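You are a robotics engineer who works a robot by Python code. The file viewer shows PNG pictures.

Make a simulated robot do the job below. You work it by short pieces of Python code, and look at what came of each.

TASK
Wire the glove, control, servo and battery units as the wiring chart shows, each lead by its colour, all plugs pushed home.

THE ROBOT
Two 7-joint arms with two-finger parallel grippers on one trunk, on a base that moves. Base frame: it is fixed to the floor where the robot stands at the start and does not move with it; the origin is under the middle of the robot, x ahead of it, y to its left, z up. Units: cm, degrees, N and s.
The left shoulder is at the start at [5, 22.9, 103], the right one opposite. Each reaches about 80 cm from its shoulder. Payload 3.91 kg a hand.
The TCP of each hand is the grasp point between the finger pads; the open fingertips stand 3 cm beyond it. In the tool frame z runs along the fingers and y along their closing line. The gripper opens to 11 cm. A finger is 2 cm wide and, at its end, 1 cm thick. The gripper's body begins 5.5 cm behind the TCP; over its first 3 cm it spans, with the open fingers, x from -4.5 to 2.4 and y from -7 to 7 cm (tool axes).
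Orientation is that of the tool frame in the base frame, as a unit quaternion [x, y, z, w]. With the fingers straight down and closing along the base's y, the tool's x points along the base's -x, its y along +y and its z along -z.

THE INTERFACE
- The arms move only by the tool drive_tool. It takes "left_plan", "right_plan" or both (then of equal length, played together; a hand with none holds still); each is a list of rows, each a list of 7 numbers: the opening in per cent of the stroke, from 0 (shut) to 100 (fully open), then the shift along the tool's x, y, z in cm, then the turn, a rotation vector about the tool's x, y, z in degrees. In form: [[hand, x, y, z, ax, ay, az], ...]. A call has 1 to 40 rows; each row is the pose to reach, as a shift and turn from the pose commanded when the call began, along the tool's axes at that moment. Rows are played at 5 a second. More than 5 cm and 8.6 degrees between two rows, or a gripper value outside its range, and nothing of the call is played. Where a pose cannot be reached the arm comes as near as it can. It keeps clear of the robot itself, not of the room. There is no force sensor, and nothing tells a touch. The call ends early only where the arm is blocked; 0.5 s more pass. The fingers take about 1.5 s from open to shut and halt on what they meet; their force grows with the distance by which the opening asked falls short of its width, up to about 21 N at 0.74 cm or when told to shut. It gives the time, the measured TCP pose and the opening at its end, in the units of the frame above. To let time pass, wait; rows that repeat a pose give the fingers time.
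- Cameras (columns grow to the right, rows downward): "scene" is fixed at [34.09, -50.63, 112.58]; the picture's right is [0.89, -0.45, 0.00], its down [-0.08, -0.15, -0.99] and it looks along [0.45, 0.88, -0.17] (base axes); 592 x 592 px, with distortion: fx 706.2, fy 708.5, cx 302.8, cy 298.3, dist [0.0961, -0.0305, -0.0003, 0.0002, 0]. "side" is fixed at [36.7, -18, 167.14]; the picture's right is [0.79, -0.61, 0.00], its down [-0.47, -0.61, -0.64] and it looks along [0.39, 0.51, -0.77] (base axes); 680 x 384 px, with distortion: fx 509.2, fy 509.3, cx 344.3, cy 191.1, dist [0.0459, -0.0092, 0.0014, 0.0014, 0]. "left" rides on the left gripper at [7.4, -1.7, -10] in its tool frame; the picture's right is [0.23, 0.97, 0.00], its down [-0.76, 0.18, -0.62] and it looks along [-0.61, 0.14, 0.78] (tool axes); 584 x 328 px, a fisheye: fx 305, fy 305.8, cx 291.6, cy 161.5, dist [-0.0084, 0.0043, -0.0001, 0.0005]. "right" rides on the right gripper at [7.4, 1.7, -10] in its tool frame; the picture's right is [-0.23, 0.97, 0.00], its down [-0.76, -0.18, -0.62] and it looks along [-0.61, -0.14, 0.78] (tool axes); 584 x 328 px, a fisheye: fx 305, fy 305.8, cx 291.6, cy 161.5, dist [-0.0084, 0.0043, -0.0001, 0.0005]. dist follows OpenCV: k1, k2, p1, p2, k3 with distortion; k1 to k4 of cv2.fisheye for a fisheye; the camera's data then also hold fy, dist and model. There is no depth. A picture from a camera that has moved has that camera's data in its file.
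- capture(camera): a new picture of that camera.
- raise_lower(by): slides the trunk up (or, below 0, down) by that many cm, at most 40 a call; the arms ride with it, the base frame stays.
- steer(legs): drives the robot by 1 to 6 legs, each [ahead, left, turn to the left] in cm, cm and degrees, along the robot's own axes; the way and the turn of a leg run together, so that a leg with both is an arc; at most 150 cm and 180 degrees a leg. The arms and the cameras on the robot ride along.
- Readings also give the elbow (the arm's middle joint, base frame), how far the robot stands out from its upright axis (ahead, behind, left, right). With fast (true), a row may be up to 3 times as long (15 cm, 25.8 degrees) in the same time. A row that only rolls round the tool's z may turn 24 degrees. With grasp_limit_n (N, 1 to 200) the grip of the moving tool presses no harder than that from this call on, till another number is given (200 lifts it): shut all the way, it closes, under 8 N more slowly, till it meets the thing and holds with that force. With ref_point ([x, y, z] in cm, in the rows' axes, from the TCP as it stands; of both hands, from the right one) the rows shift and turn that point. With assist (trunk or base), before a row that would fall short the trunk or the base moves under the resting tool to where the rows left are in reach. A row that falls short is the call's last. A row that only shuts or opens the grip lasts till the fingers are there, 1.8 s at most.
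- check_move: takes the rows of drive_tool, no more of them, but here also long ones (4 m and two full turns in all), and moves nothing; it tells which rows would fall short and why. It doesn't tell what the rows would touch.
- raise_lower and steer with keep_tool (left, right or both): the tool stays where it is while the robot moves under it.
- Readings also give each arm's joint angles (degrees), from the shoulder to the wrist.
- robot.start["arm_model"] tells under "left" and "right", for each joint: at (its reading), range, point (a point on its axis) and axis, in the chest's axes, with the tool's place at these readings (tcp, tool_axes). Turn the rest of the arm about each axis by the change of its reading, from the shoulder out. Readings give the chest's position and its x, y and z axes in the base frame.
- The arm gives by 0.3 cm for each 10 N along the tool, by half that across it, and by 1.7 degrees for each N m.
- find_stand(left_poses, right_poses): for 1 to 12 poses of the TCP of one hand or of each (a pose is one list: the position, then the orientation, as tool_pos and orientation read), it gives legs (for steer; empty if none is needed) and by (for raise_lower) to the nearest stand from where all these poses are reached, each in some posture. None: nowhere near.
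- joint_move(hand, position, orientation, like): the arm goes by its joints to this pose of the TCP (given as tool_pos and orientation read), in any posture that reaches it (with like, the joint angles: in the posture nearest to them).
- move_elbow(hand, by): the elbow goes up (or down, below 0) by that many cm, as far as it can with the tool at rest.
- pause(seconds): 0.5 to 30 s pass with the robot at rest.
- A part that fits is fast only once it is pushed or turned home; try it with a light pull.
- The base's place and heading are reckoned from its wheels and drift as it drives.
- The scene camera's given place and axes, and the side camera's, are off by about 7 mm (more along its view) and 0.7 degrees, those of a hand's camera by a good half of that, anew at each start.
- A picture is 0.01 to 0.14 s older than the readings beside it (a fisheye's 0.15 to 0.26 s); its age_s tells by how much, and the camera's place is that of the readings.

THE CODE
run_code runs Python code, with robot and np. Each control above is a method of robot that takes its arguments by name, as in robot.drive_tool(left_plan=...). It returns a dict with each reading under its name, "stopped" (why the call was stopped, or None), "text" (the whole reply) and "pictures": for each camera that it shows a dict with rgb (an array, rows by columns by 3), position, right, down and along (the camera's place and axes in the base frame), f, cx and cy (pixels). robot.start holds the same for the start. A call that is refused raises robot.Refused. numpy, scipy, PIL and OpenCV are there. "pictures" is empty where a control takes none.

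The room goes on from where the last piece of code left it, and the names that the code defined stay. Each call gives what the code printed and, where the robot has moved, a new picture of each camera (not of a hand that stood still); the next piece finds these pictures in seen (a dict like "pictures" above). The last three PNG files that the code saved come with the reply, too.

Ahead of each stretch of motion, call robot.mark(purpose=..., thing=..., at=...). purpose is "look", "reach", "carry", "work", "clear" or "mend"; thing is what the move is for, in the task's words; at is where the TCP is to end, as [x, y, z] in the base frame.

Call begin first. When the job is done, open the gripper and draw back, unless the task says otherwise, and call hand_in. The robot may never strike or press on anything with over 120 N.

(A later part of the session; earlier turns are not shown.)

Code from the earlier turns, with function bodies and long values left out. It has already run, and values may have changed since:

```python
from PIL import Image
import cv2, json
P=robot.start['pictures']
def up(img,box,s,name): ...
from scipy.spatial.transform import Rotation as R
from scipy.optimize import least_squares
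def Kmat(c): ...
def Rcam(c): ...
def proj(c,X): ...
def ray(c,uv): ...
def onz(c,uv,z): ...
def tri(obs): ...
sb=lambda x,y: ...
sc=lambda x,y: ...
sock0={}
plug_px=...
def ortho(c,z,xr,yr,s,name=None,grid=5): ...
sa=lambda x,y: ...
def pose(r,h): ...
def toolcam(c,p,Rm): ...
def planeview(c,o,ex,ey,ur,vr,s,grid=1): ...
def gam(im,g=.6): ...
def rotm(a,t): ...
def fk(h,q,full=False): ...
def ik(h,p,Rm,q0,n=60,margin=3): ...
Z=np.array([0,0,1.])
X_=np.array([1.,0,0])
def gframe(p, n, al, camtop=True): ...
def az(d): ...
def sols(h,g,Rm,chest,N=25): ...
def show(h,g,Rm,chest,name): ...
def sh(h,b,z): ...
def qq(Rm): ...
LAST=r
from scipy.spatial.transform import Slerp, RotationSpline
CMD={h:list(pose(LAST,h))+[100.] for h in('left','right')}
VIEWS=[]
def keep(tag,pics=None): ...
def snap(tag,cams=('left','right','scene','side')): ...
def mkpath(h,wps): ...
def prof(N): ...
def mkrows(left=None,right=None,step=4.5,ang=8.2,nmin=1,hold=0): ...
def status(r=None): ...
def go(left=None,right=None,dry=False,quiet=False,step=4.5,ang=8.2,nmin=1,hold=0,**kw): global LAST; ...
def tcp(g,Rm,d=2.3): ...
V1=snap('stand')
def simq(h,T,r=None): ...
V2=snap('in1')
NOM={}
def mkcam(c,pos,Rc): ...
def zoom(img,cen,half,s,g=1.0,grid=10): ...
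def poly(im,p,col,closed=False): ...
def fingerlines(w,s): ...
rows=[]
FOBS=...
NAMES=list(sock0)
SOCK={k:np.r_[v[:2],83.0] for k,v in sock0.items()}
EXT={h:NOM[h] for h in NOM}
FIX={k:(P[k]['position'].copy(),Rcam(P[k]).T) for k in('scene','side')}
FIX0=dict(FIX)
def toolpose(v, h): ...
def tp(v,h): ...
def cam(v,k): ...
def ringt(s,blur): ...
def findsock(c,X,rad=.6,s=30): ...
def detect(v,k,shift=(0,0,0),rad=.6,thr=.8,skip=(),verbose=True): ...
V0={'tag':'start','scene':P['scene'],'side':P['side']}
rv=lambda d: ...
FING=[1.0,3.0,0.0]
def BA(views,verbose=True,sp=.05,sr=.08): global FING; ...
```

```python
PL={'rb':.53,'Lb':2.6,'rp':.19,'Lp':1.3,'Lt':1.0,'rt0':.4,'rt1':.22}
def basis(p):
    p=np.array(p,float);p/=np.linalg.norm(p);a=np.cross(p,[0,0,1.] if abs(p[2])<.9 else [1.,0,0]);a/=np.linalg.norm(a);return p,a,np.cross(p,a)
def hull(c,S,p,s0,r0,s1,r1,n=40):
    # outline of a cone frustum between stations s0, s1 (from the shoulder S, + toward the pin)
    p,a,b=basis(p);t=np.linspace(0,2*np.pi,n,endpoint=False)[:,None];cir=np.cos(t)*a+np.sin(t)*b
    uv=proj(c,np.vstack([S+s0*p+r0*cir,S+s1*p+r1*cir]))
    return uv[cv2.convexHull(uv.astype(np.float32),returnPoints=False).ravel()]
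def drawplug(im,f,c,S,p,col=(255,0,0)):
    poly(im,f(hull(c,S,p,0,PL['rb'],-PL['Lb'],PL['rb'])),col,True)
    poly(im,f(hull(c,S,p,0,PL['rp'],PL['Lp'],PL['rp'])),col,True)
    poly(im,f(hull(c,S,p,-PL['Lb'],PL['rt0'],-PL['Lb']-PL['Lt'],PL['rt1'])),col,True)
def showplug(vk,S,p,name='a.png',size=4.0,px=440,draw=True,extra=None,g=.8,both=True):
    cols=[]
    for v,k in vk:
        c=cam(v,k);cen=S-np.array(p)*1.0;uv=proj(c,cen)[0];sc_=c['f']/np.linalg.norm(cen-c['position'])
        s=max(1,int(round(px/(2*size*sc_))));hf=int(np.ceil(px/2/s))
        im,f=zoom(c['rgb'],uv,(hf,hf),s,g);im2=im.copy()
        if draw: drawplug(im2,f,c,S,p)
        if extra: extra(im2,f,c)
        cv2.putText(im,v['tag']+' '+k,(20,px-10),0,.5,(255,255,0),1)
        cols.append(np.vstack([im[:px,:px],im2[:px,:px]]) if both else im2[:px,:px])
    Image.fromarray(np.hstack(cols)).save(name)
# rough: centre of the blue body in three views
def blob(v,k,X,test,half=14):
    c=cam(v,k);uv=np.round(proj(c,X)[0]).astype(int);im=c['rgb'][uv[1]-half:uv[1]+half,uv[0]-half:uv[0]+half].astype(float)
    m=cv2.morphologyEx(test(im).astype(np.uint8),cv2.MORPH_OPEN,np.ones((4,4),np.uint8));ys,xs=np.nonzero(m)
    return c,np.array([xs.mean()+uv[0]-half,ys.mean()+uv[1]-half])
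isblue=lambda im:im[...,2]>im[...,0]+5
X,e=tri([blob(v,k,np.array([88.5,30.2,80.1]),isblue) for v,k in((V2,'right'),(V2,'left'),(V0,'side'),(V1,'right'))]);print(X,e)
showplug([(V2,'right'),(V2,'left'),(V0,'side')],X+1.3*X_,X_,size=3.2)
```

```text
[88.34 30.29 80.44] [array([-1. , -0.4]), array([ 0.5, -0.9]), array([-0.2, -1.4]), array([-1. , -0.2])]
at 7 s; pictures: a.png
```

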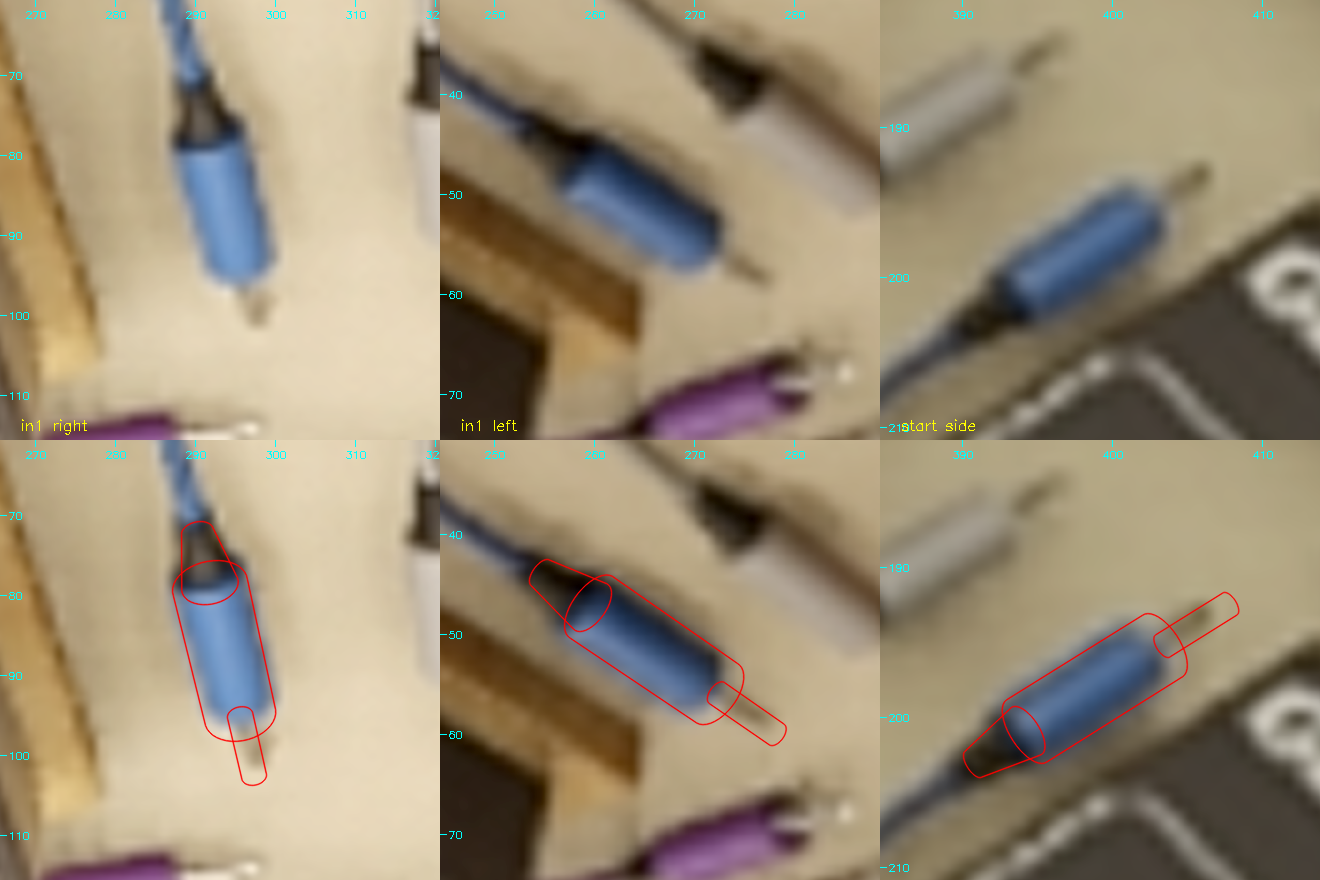

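```python
from scipy.ndimage import map_coordinates
def plugpts(c,S,p,D):
    p=p/np.linalg.norm(p);C=c['position']-S;sc_=C@p;u=C-sc_*p;d=np.linalg.norm(u);u/=d;w=np.cross(p,u)
    X=[];T=[];K=[]
    def side(ss,rf,kind):
        for s in ss:
            r=rf(s);ct=r/d;st=np.sqrt(1-ct*ct)
            for sg in(-1,1):
                n=ct*u+sg*st*w;X.append(S+s*p+r*n);T.append(p+(rf(s+.01)-r)/.01*n);K.append(kind)
    def arc(s,r,ts,kind):
        for t in np.radians(ts):X.append(S+s*p+r*(np.cos(t)*u+np.sin(t)*w));T.append(-np.sin(t)*u+np.cos(t)*w);K.append(kind)
    side(-D['Lb']*np.linspace(.08,.92,12),lambda s:D['rb'],'body')
    hid=0 if sc_>0 else min(1,.4*(-sc_)/d/D['Lp'])
    side(D['Lp']*np.linspace(min(.75,max(.2,hid+.12)),.8,4),lambda s:D['rp'],'pin' if hid<.6 else 'x')
    side(-D['Lb']-D['Lt']*np.linspace(.35,.85,3),lambda s:D['rt0']+(D['rt1']-D['rt0'])*(-s-D['Lb'])/D['Lt'],'tail')
    if sc_>0: arc(0,D['rb']-.03,[130,145,-130,-145,160,-160],'front')
    else: arc(0,D['rb']-.03,[-50,-35,-15,15,35,50],'front')
    arc(-D['Lb'],D['rb'] if sc_>-D['Lb'] else D['rt0'],[-45,-30,-10,10,30,45],'rear')
    tdir=p-((S-c['position'])@p)*(S-c['position'])/np.sum((S-c['position'])**2);tdir/=np.linalg.norm(tdir)
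    for k in(-1,1): X.append(S+(D['Lp']-D['rp'])*p+D['rp']*tdir);T.append(w);K.append('tip' if hid<.8 else 'x')
    return np.array(X),np.array(T),np.array(K)
def boxhit(o,X,lo,hi):
    d=X-o;d=np.where(np.abs(d)<1e-9,1e-9,d);t1=(lo-o)/d;t2=(hi-o)/d
    a=np.minimum(t1,t2).max(1);b=np.maximum(t1,t2).min(1);return (a<b)&(a<1)&(b>0)
def occl(v,c,X,m=.06):
    hit=np.zeros(len(X),bool)
    if 'r' not in v: return hit
    for h in('left','right'):
        p,Rm=tp(v,h);w=v['r'][h+'_opening']/2;o=Rm.T@(c['position']-p);Y=(X-p)@Rm
        for s in(-1,1):
            for z0,z1,t in((-6,3,1.0),(-6,.4,1.5)):
                ys=sorted([s*(w-m),s*(w+t+m)]);hit|=boxhit(o,Y,np.array([-1-m,ys[0],z0]),np.array([1+m,ys[1],z1+m]))
        hit|=boxhit(o,Y,np.array([-2.5,-6,-11]),np.array([2.5,6,-5.4]))
    return hit
def edges(v,k,S,p,D,rng,use=None):
    c=cam(v,k);X,T,K=plugpts(c,S,p,D);uv=proj(c,X);t=proj(c,X+.01*T)-uv;t/=np.linalg.norm(t,axis=1)[:,None]+1e-12;n=np.c_[-t[:,1],t[:,0]]
    sc_=c['f']/np.linalg.norm(S-c['position']);Rg=max(1.25,rng*sc_);ds=np.arange(-Rg,Rg+.01,.25)
    img=np.sqrt(c['rgb'].astype(np.float32));H,W=img.shape[:2]
    def samp(off):
        q=uv[:,None]+(ds[None,:,None]+off)*n[:,None];o=0
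        for a in(-.6,0,.6):
            qq_=(q+a*t[:,None]).astype(np.float32);o=o+cv2.remap(img,qq_[...,0],qq_[...,1],cv2.INTER_CUBIC)
        return o/3
    g=np.linalg.norm(samp(.6)-samp(-.6),axis=2);gw=g*np.exp(-.5*(ds/(Rg*.8))**2);E=np.zeros_like(uv);wt=np.zeros(len(uv))
    for i in range(len(uv)):
        pk=[j for j in range(1,len(ds)-1) if g[i,j]>=g[i,j-1] and g[i,j]>g[i,j+1]]
        if not pk: continue
        j=max(pk,key=lambda j:gw[i,j]);dj=.5*(g[i,j-1]-g[i,j+1])/(g[i,j-1]-2*g[i,j]+g[i,j+1])
        E[i]=uv[i]+(ds[j]+.25*dj)*n[i];wt[i]=np.clip((g[i,j]-.5)/1.5,0,1)
    wt[(K=='x')|occl(v,c,X)|(uv.min(1)<2)|(uv[:,0]>W-3)|(uv[:,1]>H-3)]=0
    wt[K=='tail']*=.4;wt[K=='pin']*=.8
    if use: wt[~np.isin(K,use)]=0
    return c,E,n,wt
def fitplug(vk,S,p,sS=1.,sp=15.,free=(),rngs=(.35,.25,.15,.12,.12),zfix=None,extra=None,verbose=True,use=None):
    S0=np.array(S,float);p0,a,b=basis(p);x=np.zeros(5+len(free));D0_=dict(PL)
    def un(x):
        q=p0+np.radians(x[3])*a+np.radians(x[4])*b;D=dict(D0_)
        for i,f in enumerate(free):D[f]=D0_[f]+x[5+i]
        return S0+x[:3],q/np.linalg.norm(q),D
    for rng in rngs:
        ed=[edges(v,k,*un(x),rng,use) for v,k in vk]
        def res(x):
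            S,q,D=un(x);o=[np.sum((proj(c,plugpts(c,S,q,D)[0])-E)*n,1)*wt/.5 for c,E,n,wt in ed]
            o+=[x[:3]/sS,x[3:5]/sp,x[5:]/.3]
            if zfix is not None:o.append(np.array([(S[2]-zfix)/.02,q[2]/.003]))
            if extra:o.append(extra(S,q))
            return np.concatenate(o)
        npt=sum(len(e[3]) for e in ed)
        def rr(x):
            r_=res(x);r_[:npt]=np.sign(r_[:npt])*np.sqrt(np.log1p(r_[:npt]**2));return r_
        s=least_squares(rr,x,diff_step=None,max_nfev=15);x=s.x
    S,q,D=un(x);sd=np.sqrt(np.diag(np.linalg.inv(s.jac.T@s.jac)))
    if verbose:
        r_=res(x)[:npt]*.5;w=np.concatenate([e[3] for e in ed])
        print('S',S,'p',np.round(q,3).tolist(),'sd',sd[:5],'n',[int((e[3]>.2).sum()) for e in ed],'med',np.median(np.abs(r_[w>.2])).round(2),{f:round(D[f],3) for f in free})
    return S,q,D
PL.update(Lb=2.35,Lp=1.2,rb=.5,rp=.17)
vk=[(V2,'right'),(V2,'left'),(V0,'side'),(V1,'right')]
Sb,pb,D=fitplug(vk,X+1.1*X_,X_,free=('rb','Lb','Lp','rp','rt0','rt1'))
PL.update(D);showplug(vk[:3],Sb,pb,size=3.2)
for nm,g in(('green',(91.7,45.6)),('yellow',(89.3,51.8)),('red',(90.06,57.3)),('pink',(90.35,41.08))):
    g0=onz(cam(V0,'side'),sb(*plug_px[nm][2]),80.4)[0]
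    print(nm,g0);fitplug(vk[:3]+[(V0,'scene')],g0+1.15*X_,X_,free=('rb','Lb','Lp'))
```

```text
S [89.24 30.35 80.49] p [1.0, 0.028, -0.015] sd [0.03 0.01 0.02 0.48 0.9 ] n [51, 51, 52, 52] med 0.13 {'rb': np.float64(0.52), 'Lb': np.float64(2.551), 'Lp': np.float64(1.383), 'rp': np.float64(0.176), 'rt0': np.float64(0.431), 'rt1': np.float64(0.202)}
green [90.57 44.8  80.4 ]
S [91.55 44.84 80.5 ] p [0.998, 0.061, 0.005] sd [0.03 0.01 0.02 0.49 0.65] n [52, 51, 52, 51] med 0.17 {'rb': np.float64(0.523), 'Lb': np.float64(2.527), 'Lp': np.float64(1.365)}
yellow [88.08 50.68 80.4 ]
S [89.06 50.68 80.5 ] p [1.0, 0.027, -0.01] sd [0.03 0.01 0.02 0.66 0.73] n [51, 33, 50, 51] med 0.19 {'rb': np.float64(0.531), 'Lb': np.float64(2.637), 'Lp': np.float64(1.363)}
red [88.72 56.06 80.4 ]
S [89.77 56.1  80.48] p [0.996, 0.087, 0.005] sd [0.03 0.02 0.02 0.85 0.88] n [52, 21, 52, 52] med 0.14 {'rb': np.float64(0.525), 'Lb': np.float64(2.547), 'Lp': np.float64(1.326)}
pink [89.37 40.4  80.4 ]
S [90.5  40.38 80.56] p [0.999, 0.021, -0.03] sd [0.04 0.02 0.02 0.55 0.69] n [40, 46, 51, 47] med 0.21 {'rb': np.float64(0.401), 'Lb': np.float64(2.772), 'Lp': np.float64(1.224)}
at 7 s; pictures: a.png
```

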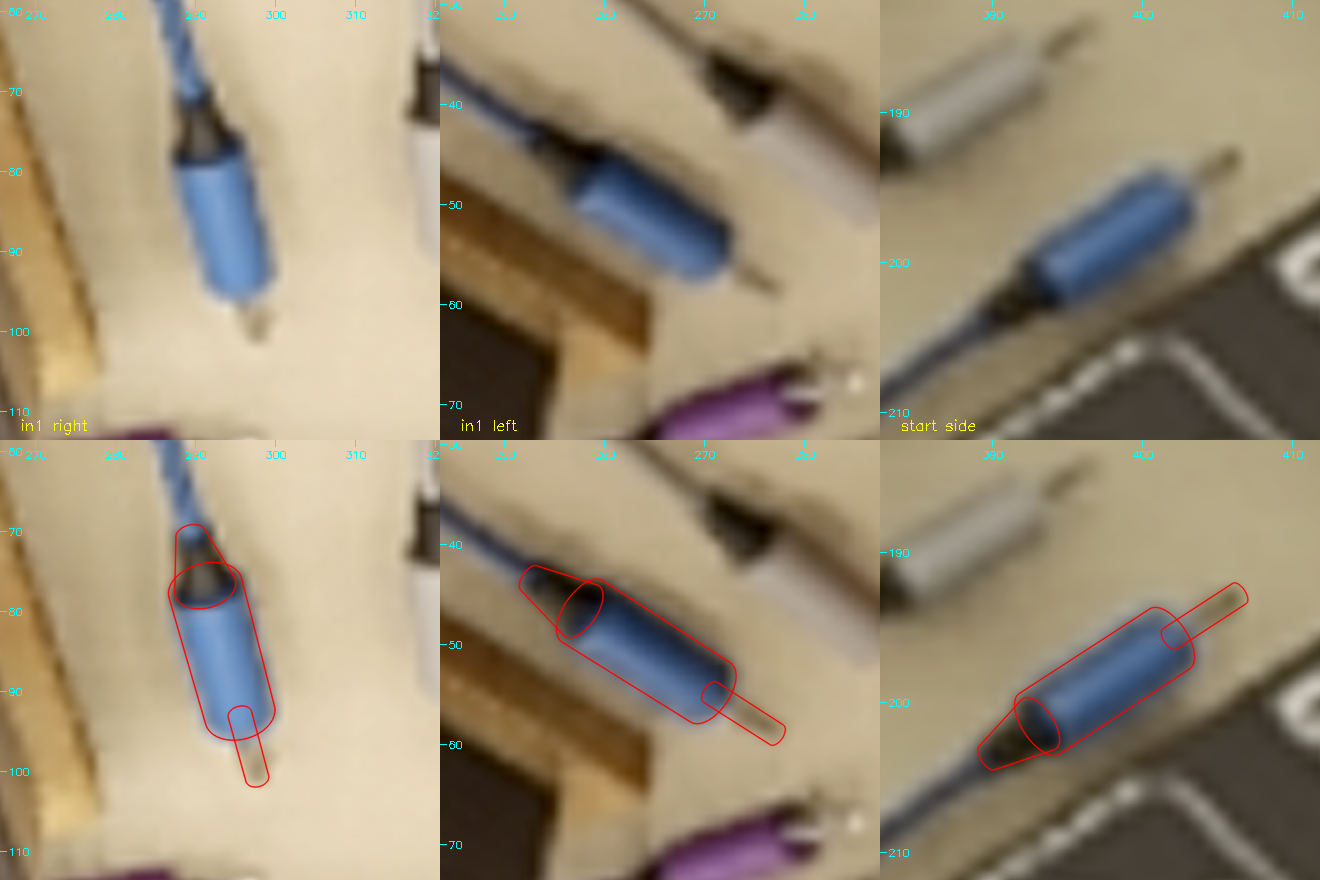

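```python
PL.update(rb=.525,Lb=2.56,Lp=1.38,rp=.18,rt0=.43,rt1=.2)
ZT=79.97
def tablegrasp(S,p,al=64,sc_=2.2,clear=.1,roll=0):
    p=np.array([p[0],p[1],0.]);p/=np.linalg.norm(p)
    Rm=gframe(p,R.from_rotvec(np.radians(roll)*p).apply(-Z),al)
    n=R.from_rotvec(np.radians(roll)*p).apply(-Z)
    corner=np.array([S[0],S[1],ZT+PL['rb']])-sc_*p+n*(PL['rb']-clear)
    return corner-Rm@np.array([1,0,3.]),Rm
pg,Rg=tablegrasp(Sb,pb);print(pg)
robot.mark(purpose='reach',thing='blue lead',at=list(pg))
go(right=[(pg+np.array([-1.2,0,3.0]),Rg,20)],hold=1)
V3=snap('pre blue')
detect(V3,'right');detect(V3,'left')
Sb2,pb2,_=fitplug([(V3,'right'),(V3,'left')],Sb,pb)
showplug([(V3,'right'),(V3,'left')],Sb,pb,size=5)
```

```text
[86.63 30.28 83.2 ]
left tcp [ 73.98  51.19 100.82] err [-0.07  0.06  0.06] rot [0.2  0.04 0.07] open 6.58 q [-39 118  33 116 125 -36 -30] elb [ 41.  74. 124.]
right tcp [85.6  30.22 86.02] err [ 0.17 -0.06 -0.18] rot [-0.21 -0.13  0.37] open 2.21 q [  90    8 -108   81   65  -69   88] elb [ 70.   3. 112.]
t 8.9 chest [31.51, 22.64, 112.82] stopped None
pre blue right ROLL(0.88 0.17,-0.20) PITCH(0.83 0.14,-0.19) A(0.87 0.24,-0.32)
pre blue left ROLL(0.88 0.12,-0.15) PITCH(0.87 0.10,-0.11) BEND(0.87 0.07,-0.12) PINCH(0.84 0.07,-0.11) A(0.87 0.02,-0.08) C(0.87 -0.04,-0.03) D(0.84 0.06,-0.11) CP(0.81 0.10,-0.09)
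S [89.45 30.16 80.44] p [1.0, 0.021, -0.013] sd [0.03 0.01 0.02 0.32 0.41] n [52, 51] med 0.19 {}
at 9 s; pictures: scene, right, side, a.png
```

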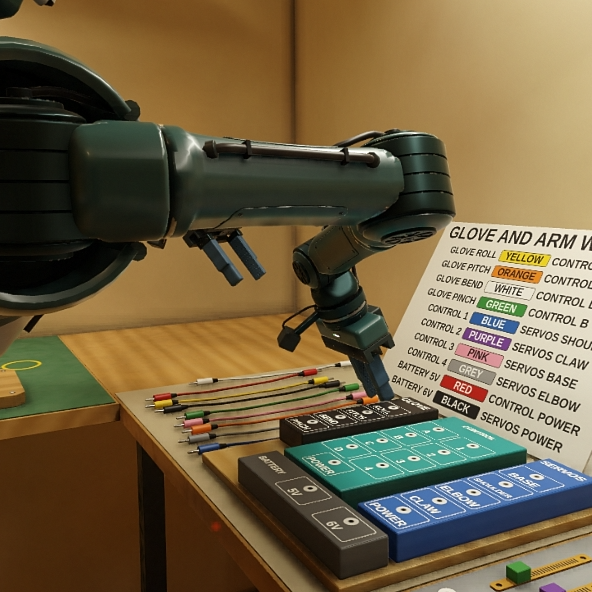

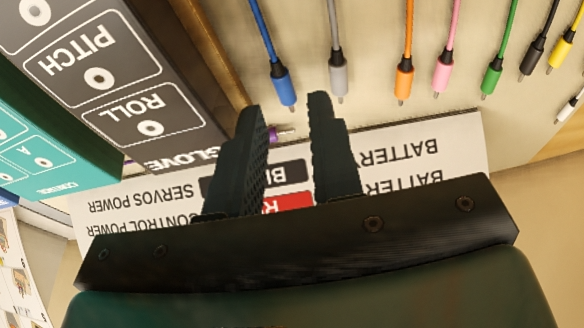

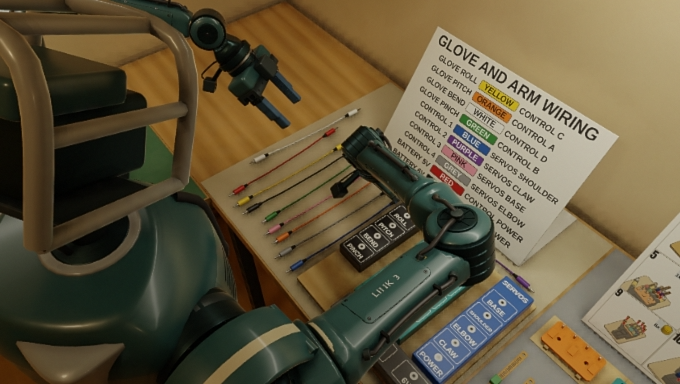

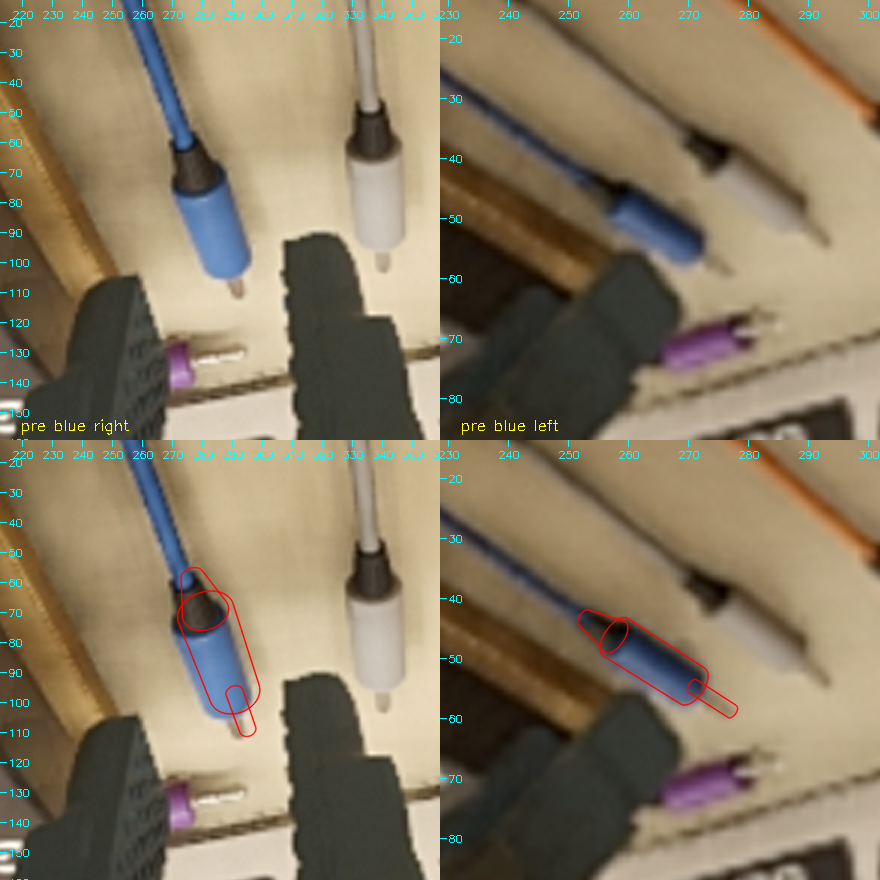

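```python
V3b=snap('pre blue b')
for v in(V3,V3b):
    for h in('left','right'):
        R2=Rcam(v[h]).T@NOM[h][1].T;print(h,v[h]['position']-R2@NOM[h][0]-CMD[h][0],np.degrees(R.from_matrix(R2@CMD[h][1].T).as_rotvec()),v[h]['age_s'])
detect(V3b,'right');detect(V3b,'left')
print(robot.capture(camera='left')['text'])
r=robot.check_move(right_plan=[[20,0,0,0,0,0,0]]);print(r['text'])
for h in('left','right'):
    print(h,np.abs(cv2.GaussianBlur(V3[h]['rgb'].astype(float)-V3b[h]['rgb'],(0,0),1)).max())
```

```text
left [-0.14  0.04  0.06] [0.25 0.   0.04] 0.18
right [ 0.24  0.07 -0.01] [-0.2  -0.09  0.23] 0.17
left [-0.14  0.04  0.06] [0.25 0.   0.04] 0.18
right [ 0.24  0.07 -0.01] [-0.2  -0.09  0.23] 0.17
pre blue b right ROLL(0.88 0.17,-0.20) PITCH(0.83 0.14,-0.19) A(0.87 0.24,-0.32)
pre blue b left ROLL(0.87 0.12,-0.15) PITCH(0.87 0.10,-0.11) BEND(0.87 0.07,-0.11) PINCH(0.84 0.06,-0.11) A(0.87 0.03,-0.08) C(0.86 -0.04,-0.03) D(0.84 0.07,-0.11) CP(0.81 0.10,-0.09)
taken
every row is in reach
left 7.969571326197572
right 22.02087671973935
at 9 s; pictures: scene, side
```

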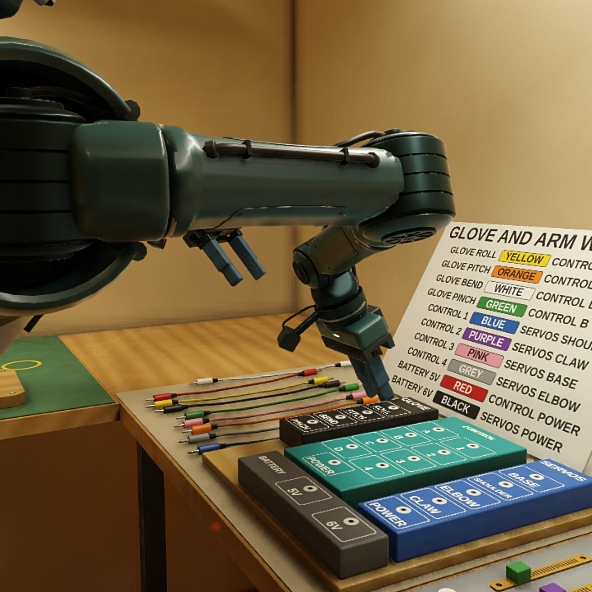

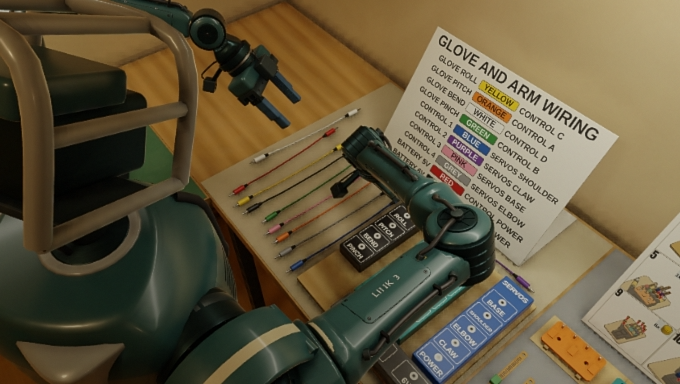

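```python
VIEWS.remove(V3) if False else None
VIEWS[:]=[v for v in VIEWS if v is not V3]; V3=V3b
import inspect
def BA(views,verbose=True,sp=.1,sr=.15,px=.15):
    global FING
    hv=[(v,k) for v in views for k in('left','right') if len(v.get('obs',{}).get(k,{}))>=3]
    n0=24+40+1+3
    x0=np.zeros(n0+6*len(hv)); x0[24:64]=np.array([SOCK[n][:2] for n in NAMES]).ravel(); x0[64]=SOCK['A'][2]; x0[65:68]=FING
    for i,h in enumerate(('left','right')): x0[6*i:6*i+3]=EXT[h][0]-NOM[h][0];x0[6*i+3:6*i+6]=np.degrees(R.from_matrix(EXT[h][1]@NOM[h][1].T).as_rotvec())
    for i,h in enumerate(('scene','side')): x0[12+6*i:15+6*i]=FIX[h][0]-FIX0[h][0];x0[15+6*i:18+6*i]=np.degrees(R.from_matrix(FIX[h][1]@FIX0[h][1].T).as_rotvec())
    base=[toolpose(v,k) for v,k in hv]
    def unpack(x):
        E={h:(NOM[h][0]+x[6*i:6*i+3],rv(x[6*i+3:6*i+6])@NOM[h][1]) for i,h in enumerate(('left','right'))}
        Fx={h:(FIX0[h][0]+x[12+6*i:15+6*i],rv(x[15+6*i:18+6*i])@FIX0[h][1]) for i,h in enumerate(('scene','side'))}
        S={n:np.r_[x[24+2*i:26+2*i],x[64]] for i,n in enumerate(NAMES)}
        TP=[(b[0]+x[n0+6*i:n0+6*i+3],rv(x[n0+6*i+3:n0+6*i+6])@b[1]) for i,b in enumerate(base)]
        return E,Fx,S,TP
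    def res(x,show=False):
        E,Fx,S,TP=unpack(x);o=[x[:12]/np.tile([.3]*3+[.35]*3,2),x[12:24]/np.tile([.9]*3+[.7]*3,2),(x[65:68]-[1,3,0])/[.05,.05,.04],x[n0:]/np.tile([sp]*3+[sr]*3,len(hv))]
        for k in Fx:
            ob=V0['obs'][k];e=proj(mkcam(P[k],*Fx[k]),[S[n] for n in ob])-np.array(list(ob.values()));o.append(e.ravel()/.07)
            if show:print(k,'rms',e.std().round(2))
        for (v,k),(p,Rm) in zip(hv,TP):
            ob=v['obs'][k];e=proj(mkcam(P[k],p+Rm@E[k][0],Rm@E[k][1]),[S[n] for n in ob])-np.array(list(ob.values()));o.append(e.ravel()/px)
            if show:print(v['tag'],k,len(ob),'rms',e.std().round(2),'dp',p-toolpose(v,k)[0],np.degrees(R.from_matrix(Rm@toolpose(v,k)[1].T).as_rotvec()))
        for h in E:
            fo=[f for f in FOBS if f[0]==h]
            e=proj(mkcam(P[h],*E[h]),[[f[3]*x[65],f[2]*(f[1]/2+x[67]),x[66]] for f in fo])-np.array([f[4] for f in fo]);o.append(e.ravel()/1.0)
            if show:print(h,'finger rms',e.std().round(2))
        for col in(('ROLL','PITCH','BEND','PINCH'),('A','B','C','D'),('1','2','3','4'),('BASE','SHOULDER','ELBOW','CLAW','SP')):
            a=np.array([S[n][:2] for n in col]);o.append((np.diff(a,axis=0)-(S['4']-S['1'])[:2]/3).ravel()/.01)
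        return np.concatenate(o)
    s=least_squares(res,x0,loss='soft_l1',f_scale=2,max_nfev=25)
    E,Fx,S,TP=unpack(s.x);EXT.update(E);FIX.update(Fx);SOCK.update(S);FING=list(s.x[65:68])
    for (v,k),t in zip(hv,TP): v['tp_'+k]=t
    sd=np.sqrt(np.diag(np.linalg.inv(s.jac.T@s.jac)))
    res(s.x,verbose)
    print('ext',s.x[:12],'\n sd',sd[:12],'\nfix',s.x[12:24],'\nfinger',s.x[65:68],'z',s.x[64].round(3),'sd',sd[64].round(3),sd[32:34],'pitch',(np.linalg.norm(S['4']-S['1'])/3).round(3))
    if verbose: print({k:np.round(v[:2],2).tolist() for k,v in SOCK.items()})
FOBS.append(('right',2.21,1,1,(308.0,93.0)))
BA(VIEWS)
Sb,pb,_=fitplug([(V3,'right'),(V3,'left'),(V2,'right'),(V0,'side')],Sb2,pb2)
print('actual-cmd',tp(V3,'right')[0]-CMD['right'][0],np.degrees(R.from_matrix(tp(V3,'right')[1]@CMD['right'][1].T).as_rotvec()))
```

```text
scene rms 0.05
side rms 0.03
stand left 8 rms 0.04 dp [ 0.   -0.03  0.02] [-0.02  0.06 -0.02]
stand right 16 rms 0.06 dp [-0.01 -0.01  0.04] [-0.12 -0.    0.06]
in1 left 8 rms 0.08 dp [ 0.05 -0.01 -0.01] [-0.02  0.03 -0.08]
in1 right 14 rms 0.06 dp [ 0.04 -0.06  0.03] [-0.01 -0.02  0.01]
pre blue b left 8 rms 0.16 dp [-0.04  0.03 -0.03] [-0.04  0.02  0.01]
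pre blue b right 3 rms 0.05 dp [-0.05  0.08 -0.04] [ 0.15  0.07 -0.1 ]
left finger rms 0.49
right finger rms 0.64
ext [ 0.19  0.13 -0.53  0.47  0.2   0.4  -0.08  0.29 -0.33  0.    0.28  0.51] 
 sd [0.06 0.05 0.1  0.12 0.12 0.12 0.06 0.04 0.09 0.12 0.13 0.14] 
fix [ 0.74 -0.02  0.05  0.49  0.02  0.67  0.36  0.29 -0.51  0.    0.    0.15] 
finger [0.96 3.01 0.06] z 83.977 sd 0.093 [0.1 0.1] pitch 3.987
{'ROLL': [84.61, 23.97], 'PITCH': [80.62, 23.88], 'BEND': [76.64, 23.8], 'PINCH': [72.65, 23.71], 'A': [84.82, 14.69], 'B': [80.84, 14.6], 'C': [76.85, 14.51], 'D': [72.86, 14.43], '1': [84.95, 8.71], '2': [80.97, 8.62], '3': [76.98, 8.54], '4': [73.0, 8.45], 'CP': [68.96, 11.35], 'BASE': [85.15, -0.56], 'SHOULDER': [81.17, -0.65], 'ELBOW': [77.18, -0.74], 'CLAW': [73.2, -0.82], 'SP': [69.21, -0.91], '5V': [63.75, 6.75], '6V': [63.92, -0.72]}
S [89.26 30.27 80.51] p [1.0, 0.019, -0.017] sd [0.02 0.01 0.02 0.28 0.36] n [52, 49, 51, 52] med 0.13 {}
actual-cmd [ 0.16  0.09 -0.13] [-0.06 -0.04  0.2 ]
at 9 s; pictures: none, as the robot has not moved
```

```python
ZT=79.98
def off(v,h):
    p,Rm=tp(v,h);return p-v['cmd'][h][0],Rm@v['cmd'][h][1].T
def corr(v,h,p,Rm):
    dp,dR=off(v,h);return p-dp,dR.T@Rm
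def grip(h,o,**kw):
    global LAST
    r=robot.drive_tool(**{h+'_plan':[[o,0,0,0,0,0,0]]},**kw);LAST=r;CMD[h][2]=o;return r
pg,Rg=tablegrasp(Sb,pb,clear=.1)
pc,Rc_=corr(V3,'right',pg,Rg)
go(right=[(pc,Rc_,20)],step=1.5)
grip('right',0);status()
V4=snap('grip blue');detect(V4,'right');detect(V4,'left')
showplug([(V4,'right'),(V4,'left')],Sb,pb,size=4)
```

```text
left tcp [ 73.98  51.19 100.81] err [-0.07  0.06  0.05] rot [0.2  0.04 0.07] open 6.58 q [-39 118  33 116 125 -36 -30] elb [ 41.  74. 124.]
right tcp [86.59 30.21 83.18] err [ 0.11  0.08 -0.17] rot [-0.26 -0.16  0.02] open 2.21 q [  87    6 -110   77   64  -66   88] elb [ 71.   3. 111.]
t 10.0 chest [31.58, 22.73, 113.06] stopped None
left tcp [ 73.99  51.2  100.82] err [-0.06  0.07  0.06] rot [0.2  0.04 0.07] open 6.58 q [-39 118  33 116 125 -36 -30] elb [ 41.  74. 124.]
right tcp [86.58 30.23 83.18] err [ 0.1   0.1  -0.17] rot [-0.26 -0.16  0.02] open 0.99 q [  87    6 -110   77   64  -66   88] elb [ 71.   3. 111.]
t 10.7 chest [31.59, 22.74, 113.06] stopped None
grip blue right ROLL(0.83 -0.09,0.12) PITCH(0.81 -0.03,0.11) A(0.88 -0.11,0.34)
grip blue left ROLL(0.95 0.04,-0.03) PITCH(0.87 0.08,-0.02) PINCH(0.82 0.04,-0.02) C(0.85 0.05,-0.00) D(0.83 0.06,-0.02) CP(0.80 0.09,-0.00)
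at 11 s; pictures: scene, right, side, a.png
```

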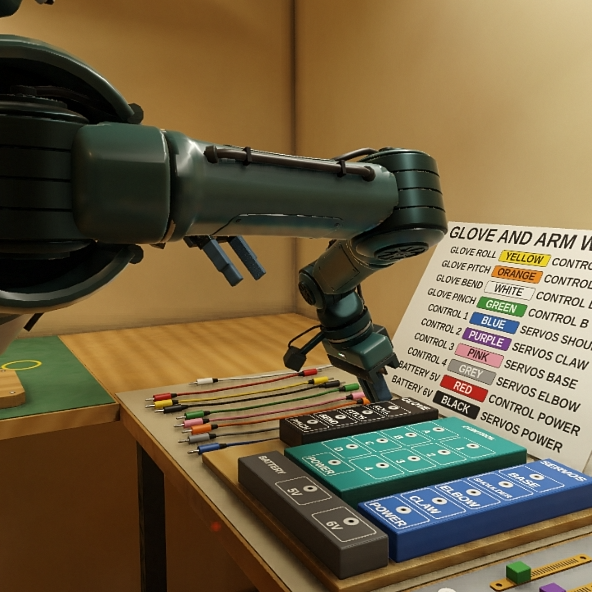

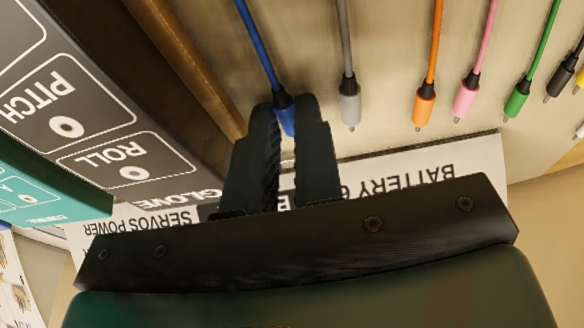

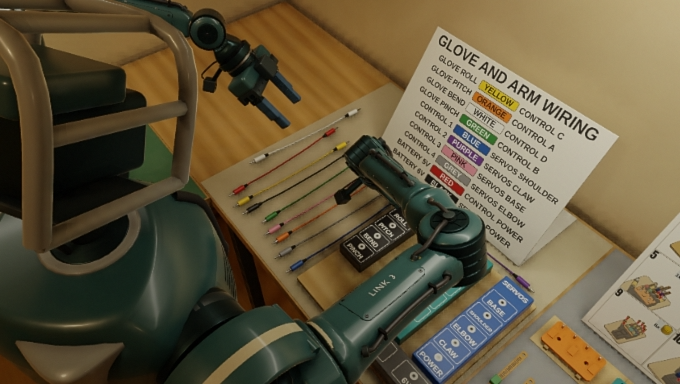

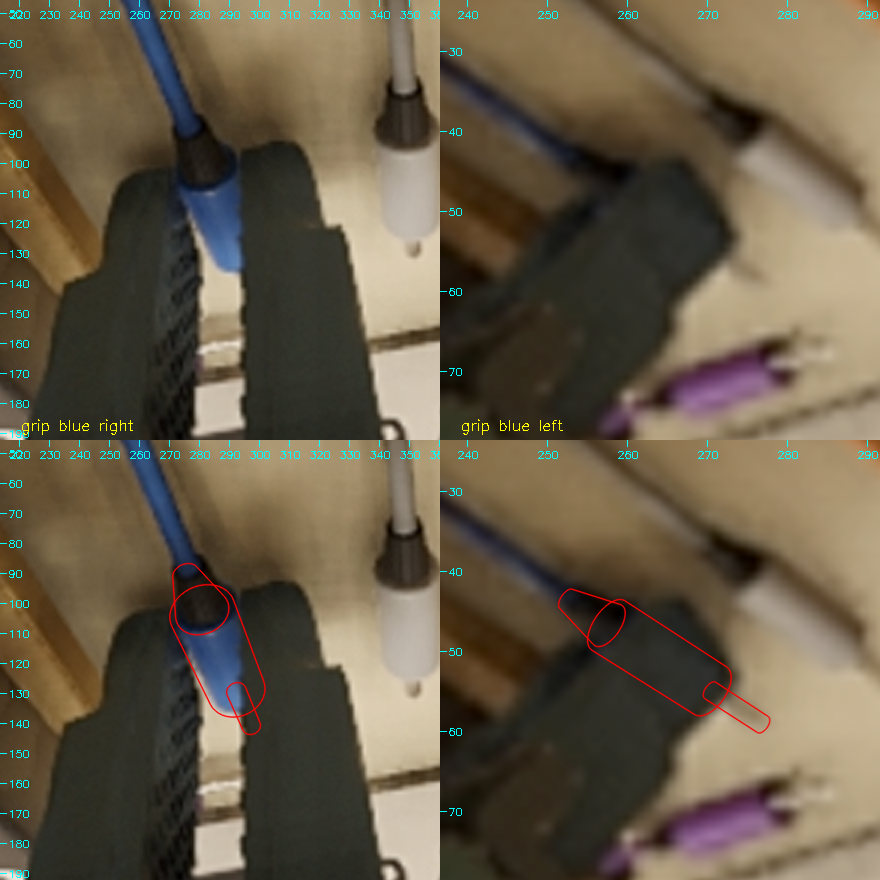

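```python
def localize(v,h,sp=.12,sr=.18,px=.2,verbose=True):
    ob=v.get('obs',{}).get(h,{});p0,R0=toolpose(v,h)
    if len(ob)<1: v['tp_'+h]=(p0,R0);print(h,'no sockets');return
    Xs=np.array([SOCK[n] for n in ob]);U=np.array(list(ob.values()))
    def res(x):
        Rm=rv(x[3:])@R0;return np.r_[(proj(mkcam(v[h],p0+x[:3]+Rm@EXT[h][0],Rm@EXT[h][1]),Xs)-U).ravel()/px,x[:3]/sp,x[3:]/sr]
    s=least_squares(res,np.zeros(6),loss='soft_l1',f_scale=2);x=s.x
    v['tp_'+h]=(p0+x[:3],rv(x[3:])@R0)
    if verbose: print(h,'loc n',len(ob),'d',x,'rms',(res(x)[:-6]*px).std().round(2),'act-cmd',off(v,h)[0],np.degrees(R.from_matrix(off(v,h)[1]).as_rotvec()))
localize(V4,'right');localize(V4,'left')
HOLD={}
def sethold(v,h,S,p):
    t,Rm=tp(v,h);HOLD[h]=(Rm.T@(S-t),Rm.T@p);q=HOLD[h][1]
    print(h,'hold S',HOLD[h][0],'p',np.round(q,3),'alpha %.1f'%np.degrees(np.arctan2(abs(q[0]),q[2])))
Sg,pg_,_=fitplug([(V4,'right'),(V4,'left')],Sb,pb,sS=.15,sp=2,rngs=(.15,.1,.1))
sethold(V4,'right',Sg,pg_)
def place(h,S,azd,pdir=-Z):
    St,pt=HOLD[h];nt=np.array([0,0,1.])-pt*pt[2];nt/=np.linalg.norm(nt)
    pdir=np.array(pdir,float);n=az(azd)-pdir*(az(azd)@pdir);n/=np.linalg.norm(n)
    Rm=np.c_[pdir,n,np.cross(pdir,n)]@np.c_[pt,nt,np.cross(pt,nt)].T
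    return np.array(S,float)-Rm@St,Rm
def mix(Ra,Rb,u): return Slerp([0,1],R.from_matrix([Ra,Rb]))(u).as_matrix()
def atS(h,S,Rm): return np.array(S,float)-Rm@HOLD[h][0]
pT,RT=place('right',(77,9,109),90);R0=CMD['right'][1]
wp=[(atS('right',(88,30.2,84),R0),R0,0)]
for S,u in(((81,30,95),.2),((72,28,105),.5),((73,19,110),.8)):
    Rm=mix(R0,RT,u);wp.append((atS('right',S,Rm),Rm,0))
wp.append((pT,RT,0))
T=go(right=wp,step=3,dry=True);simq('right',T)
```

```text
right loc n 3 d [-0.05  0.02  0.08 -0.1   0.   -0.14] rms 0.03 act-cmd [-0.02  0.19 -0.03] [-0.34 -0.15 -0.09]
left loc n 6 d [-0.02  0.04  0.01 -0.    0.03 -0.06] rms 0.07 act-cmd [-0.12  0.09  0.07] [ 0.22  0.06 -0.  ]
S [89.31 30.32 80.49] p [1.0, 0.014, -0.012] sd [0.09 0.07 0.06 1.27 0.94] n [13, 11] med 0.18 {}
right hold S [-1.31 -0.02  3.79] p [-0.89 -0.    0.45] alpha 63.2
26 rows; every row is in reach
right 0 [86. 30. 83.] [  87    7 -110   78   64  -66   88] e 0.01 elb [ 71.   3. 111.]
right 3 [84. 30. 90.] [  94   11 -104   87   71  -73   92] e 0.00 elb [ 71.   1. 115.]
right 6 [79. 30. 98.] [ 98  17 -95  95  84 -78 101] e 0.00 elb [ 70.  -2. 117.]
right 9 [ 75.  29. 103.] [100  22 -87 102  94 -80 113] e 0.00 elb [ 70.  -5. 118.]
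right 12 [ 72.  28. 107.] [101  29 -81 108 102 -78 125] e 0.00 elb [ 69.  -9. 119.]
right 15 [ 71.  26. 110.] [100  36 -76 110 110 -75 132] e 0.00 elb [ 67. -13. 118.]
right 18 [ 72.  21. 113.] [ 97  47 -71 112 118 -72 135] e 0.00 elb [ 64. -18. 116.]
right 21 [ 73.  16. 113.] [ 91  59 -67 113 126 -68 134] e 0.00 elb [ 60. -23. 114.]
right 24 [ 76.   9. 113.] [ 84  71 -65 109 137 -66 128] e 0.00 elb [ 55. -26. 113.]
right 26 [ 77.   6. 112.] [ 80  75 -65 106 142 -66 124] e 0.00 elb [ 53. -27. 112.]
at 11 s; pictures: scene, side
```

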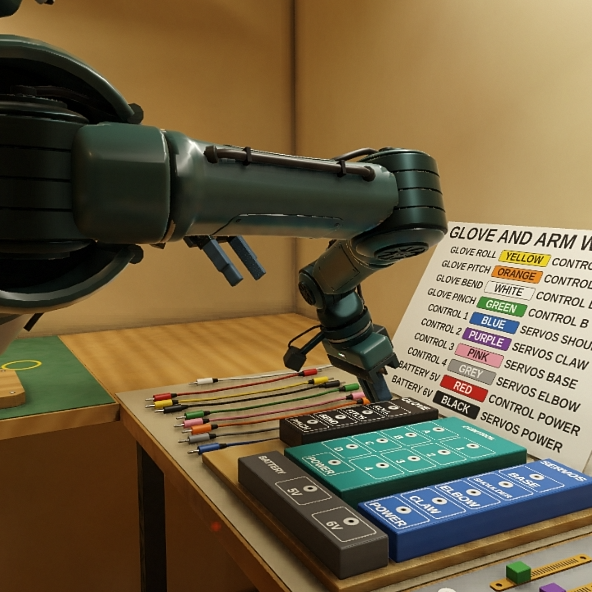

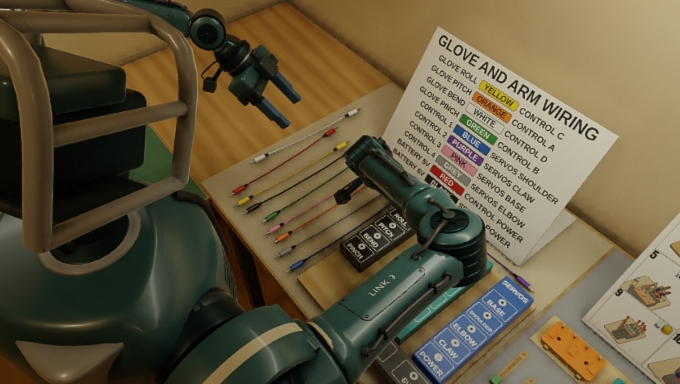

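```python
robot.mark(purpose='carry',thing='blue lead',at=list(pT))
go(right=wp,step=3)
V5=snap('hang blue');V5b=snap('hang blue b')
Image.fromarray(np.vstack([np.hstack([v[k]['rgb'] for k in('left','right')]) for v in(V5,V5b)])).save('a.png')
```

```text
left tcp [ 73.99  51.22 100.78] err [-0.06  0.09  0.02] rot [0.1  0.09 0.03] open 6.58 q [-39 118  33 116 125 -35 -30] elb [ 41.  74. 124.]
right tcp [ 77.02   6.27 111.77] err [ 0.    0.06 -0.11] rot [-0.24 -0.14  0.38] open 0.99 q [ 78  74 -63 106 141 -66 125] elb [ 53. -27. 112.]
t 16.4 chest [31.6, 22.75, 113.11] stopped None
at 17 s; pictures: scene, right, side, a.png
```

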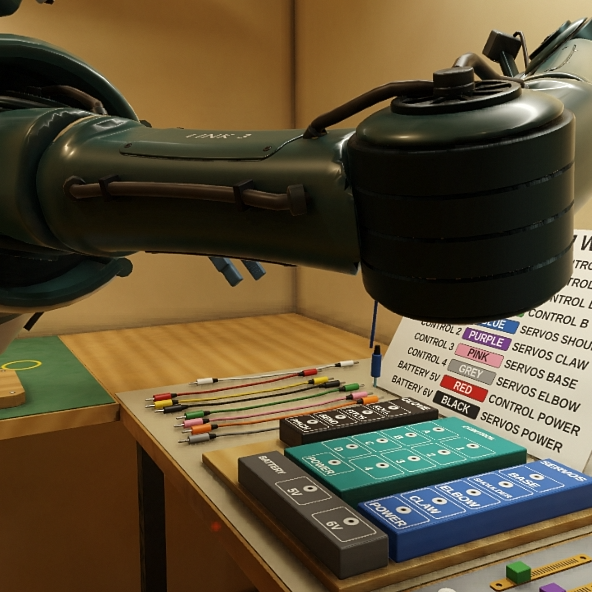

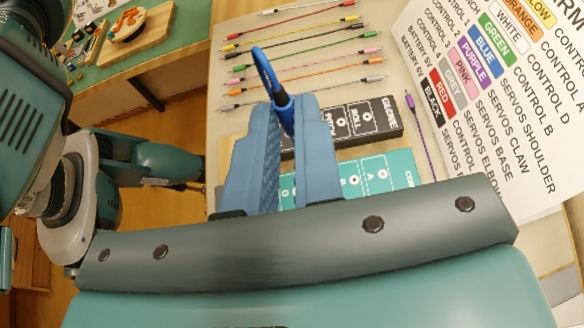

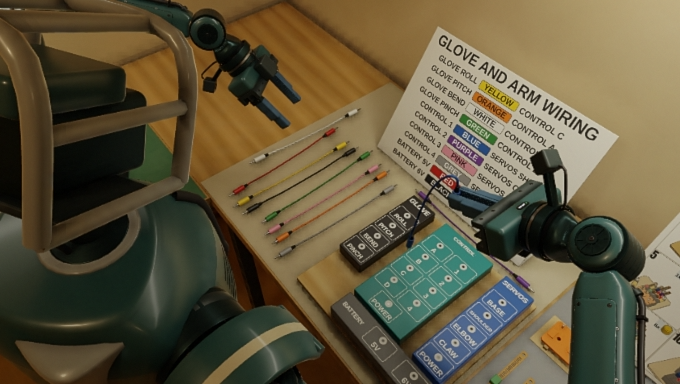

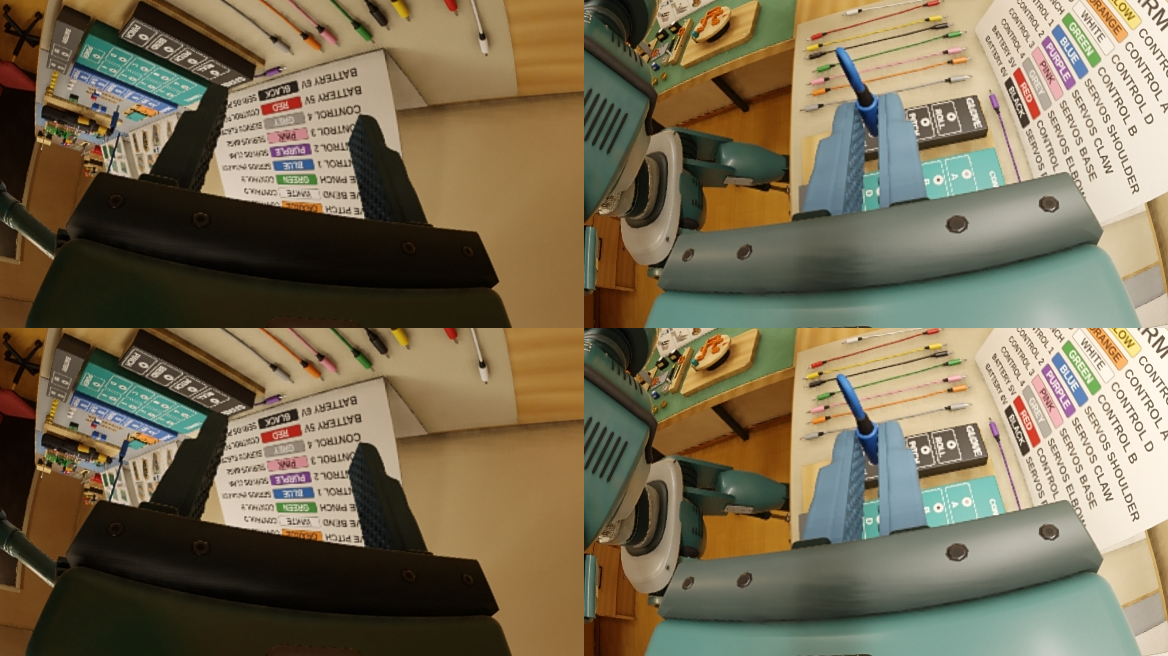

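```python
V5c=snap('hang blue c')
Xh,e=tri([(cam(V5c,'scene'),(376,366)),(cam(V5c,'side'),(409.5,243))]);print(Xh,e)
Sh,ph,_=fitplug([(V5c,'scene'),(V5c,'side')],Xh-1.3*Z,-Z,rngs=(.5,.35,.25,.15))
showplug([(V5c,'scene'),(V5c,'side'),(V5c,'left')],Sh,ph,size=5)
def airgrasp(S,p,azd,al=40,s0=1.75,deep=.55):
    # the plug's axis crosses the finger's mid line 'deep' cm behind the finger's end, s0 above the shoulder
    Rm=gframe(p,az(azd),al,False)
    return np.array(S)-s0*np.array(p)-Rm@np.array([0,0,3-deep]),Rm
pa,Ra=airgrasp(Sh,-Z,-50)
T=go(left=[(pa-4*az(-50)+np.array([-4,12,4]),Ra,50),(pa-4*az(-50),Ra,36)],dry=True);simq('left',T)
```

```text
[76.08 14.8  92.57] [array([-0.7,  0.2]), array([ 0.4, -0.1])]
S [75.86 14.45 90.84] p [-0.074, -0.005, -0.997] sd [0.04 0.05 0.03 1.37 1.06] n [50, 24] med 0.18 {}
10 rows; left hand would fall short: row 7, 8, 9, 10 (row 7: joint 1, 2 at its end (1 is at the shoulder); short by 1.0 cm and 0.0 degrees; another posture of the arm reaches the last pose; with assist the robot looks for a place from which the rows are in reach)
left 0 [ 74.  51. 101.] [-39 118  33 116 125 -35 -30] e 0.00 elb [ 41.  74. 124.]
left 3 [ 70.  41. 100.] [-32 136  25 131 112 -15   0] e 0.02 elb [ 44.  69. 131.]
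left 6 [68. 30. 98.] [-54 146  52 134  63 -29  59] e 0.02 elb [ 54.  65. 128.]
left 9 [71. 20. 95.] [-66 146  60 128  61 -26  55] e 7.83 elb [ 56.  65. 123.]
left 10 [72. 19. 94.] [-66 146  60 127  61 -25  55] e 9.40 elb [ 56.  65. 123.]
at 21 s; pictures: scene, side, a.png
```

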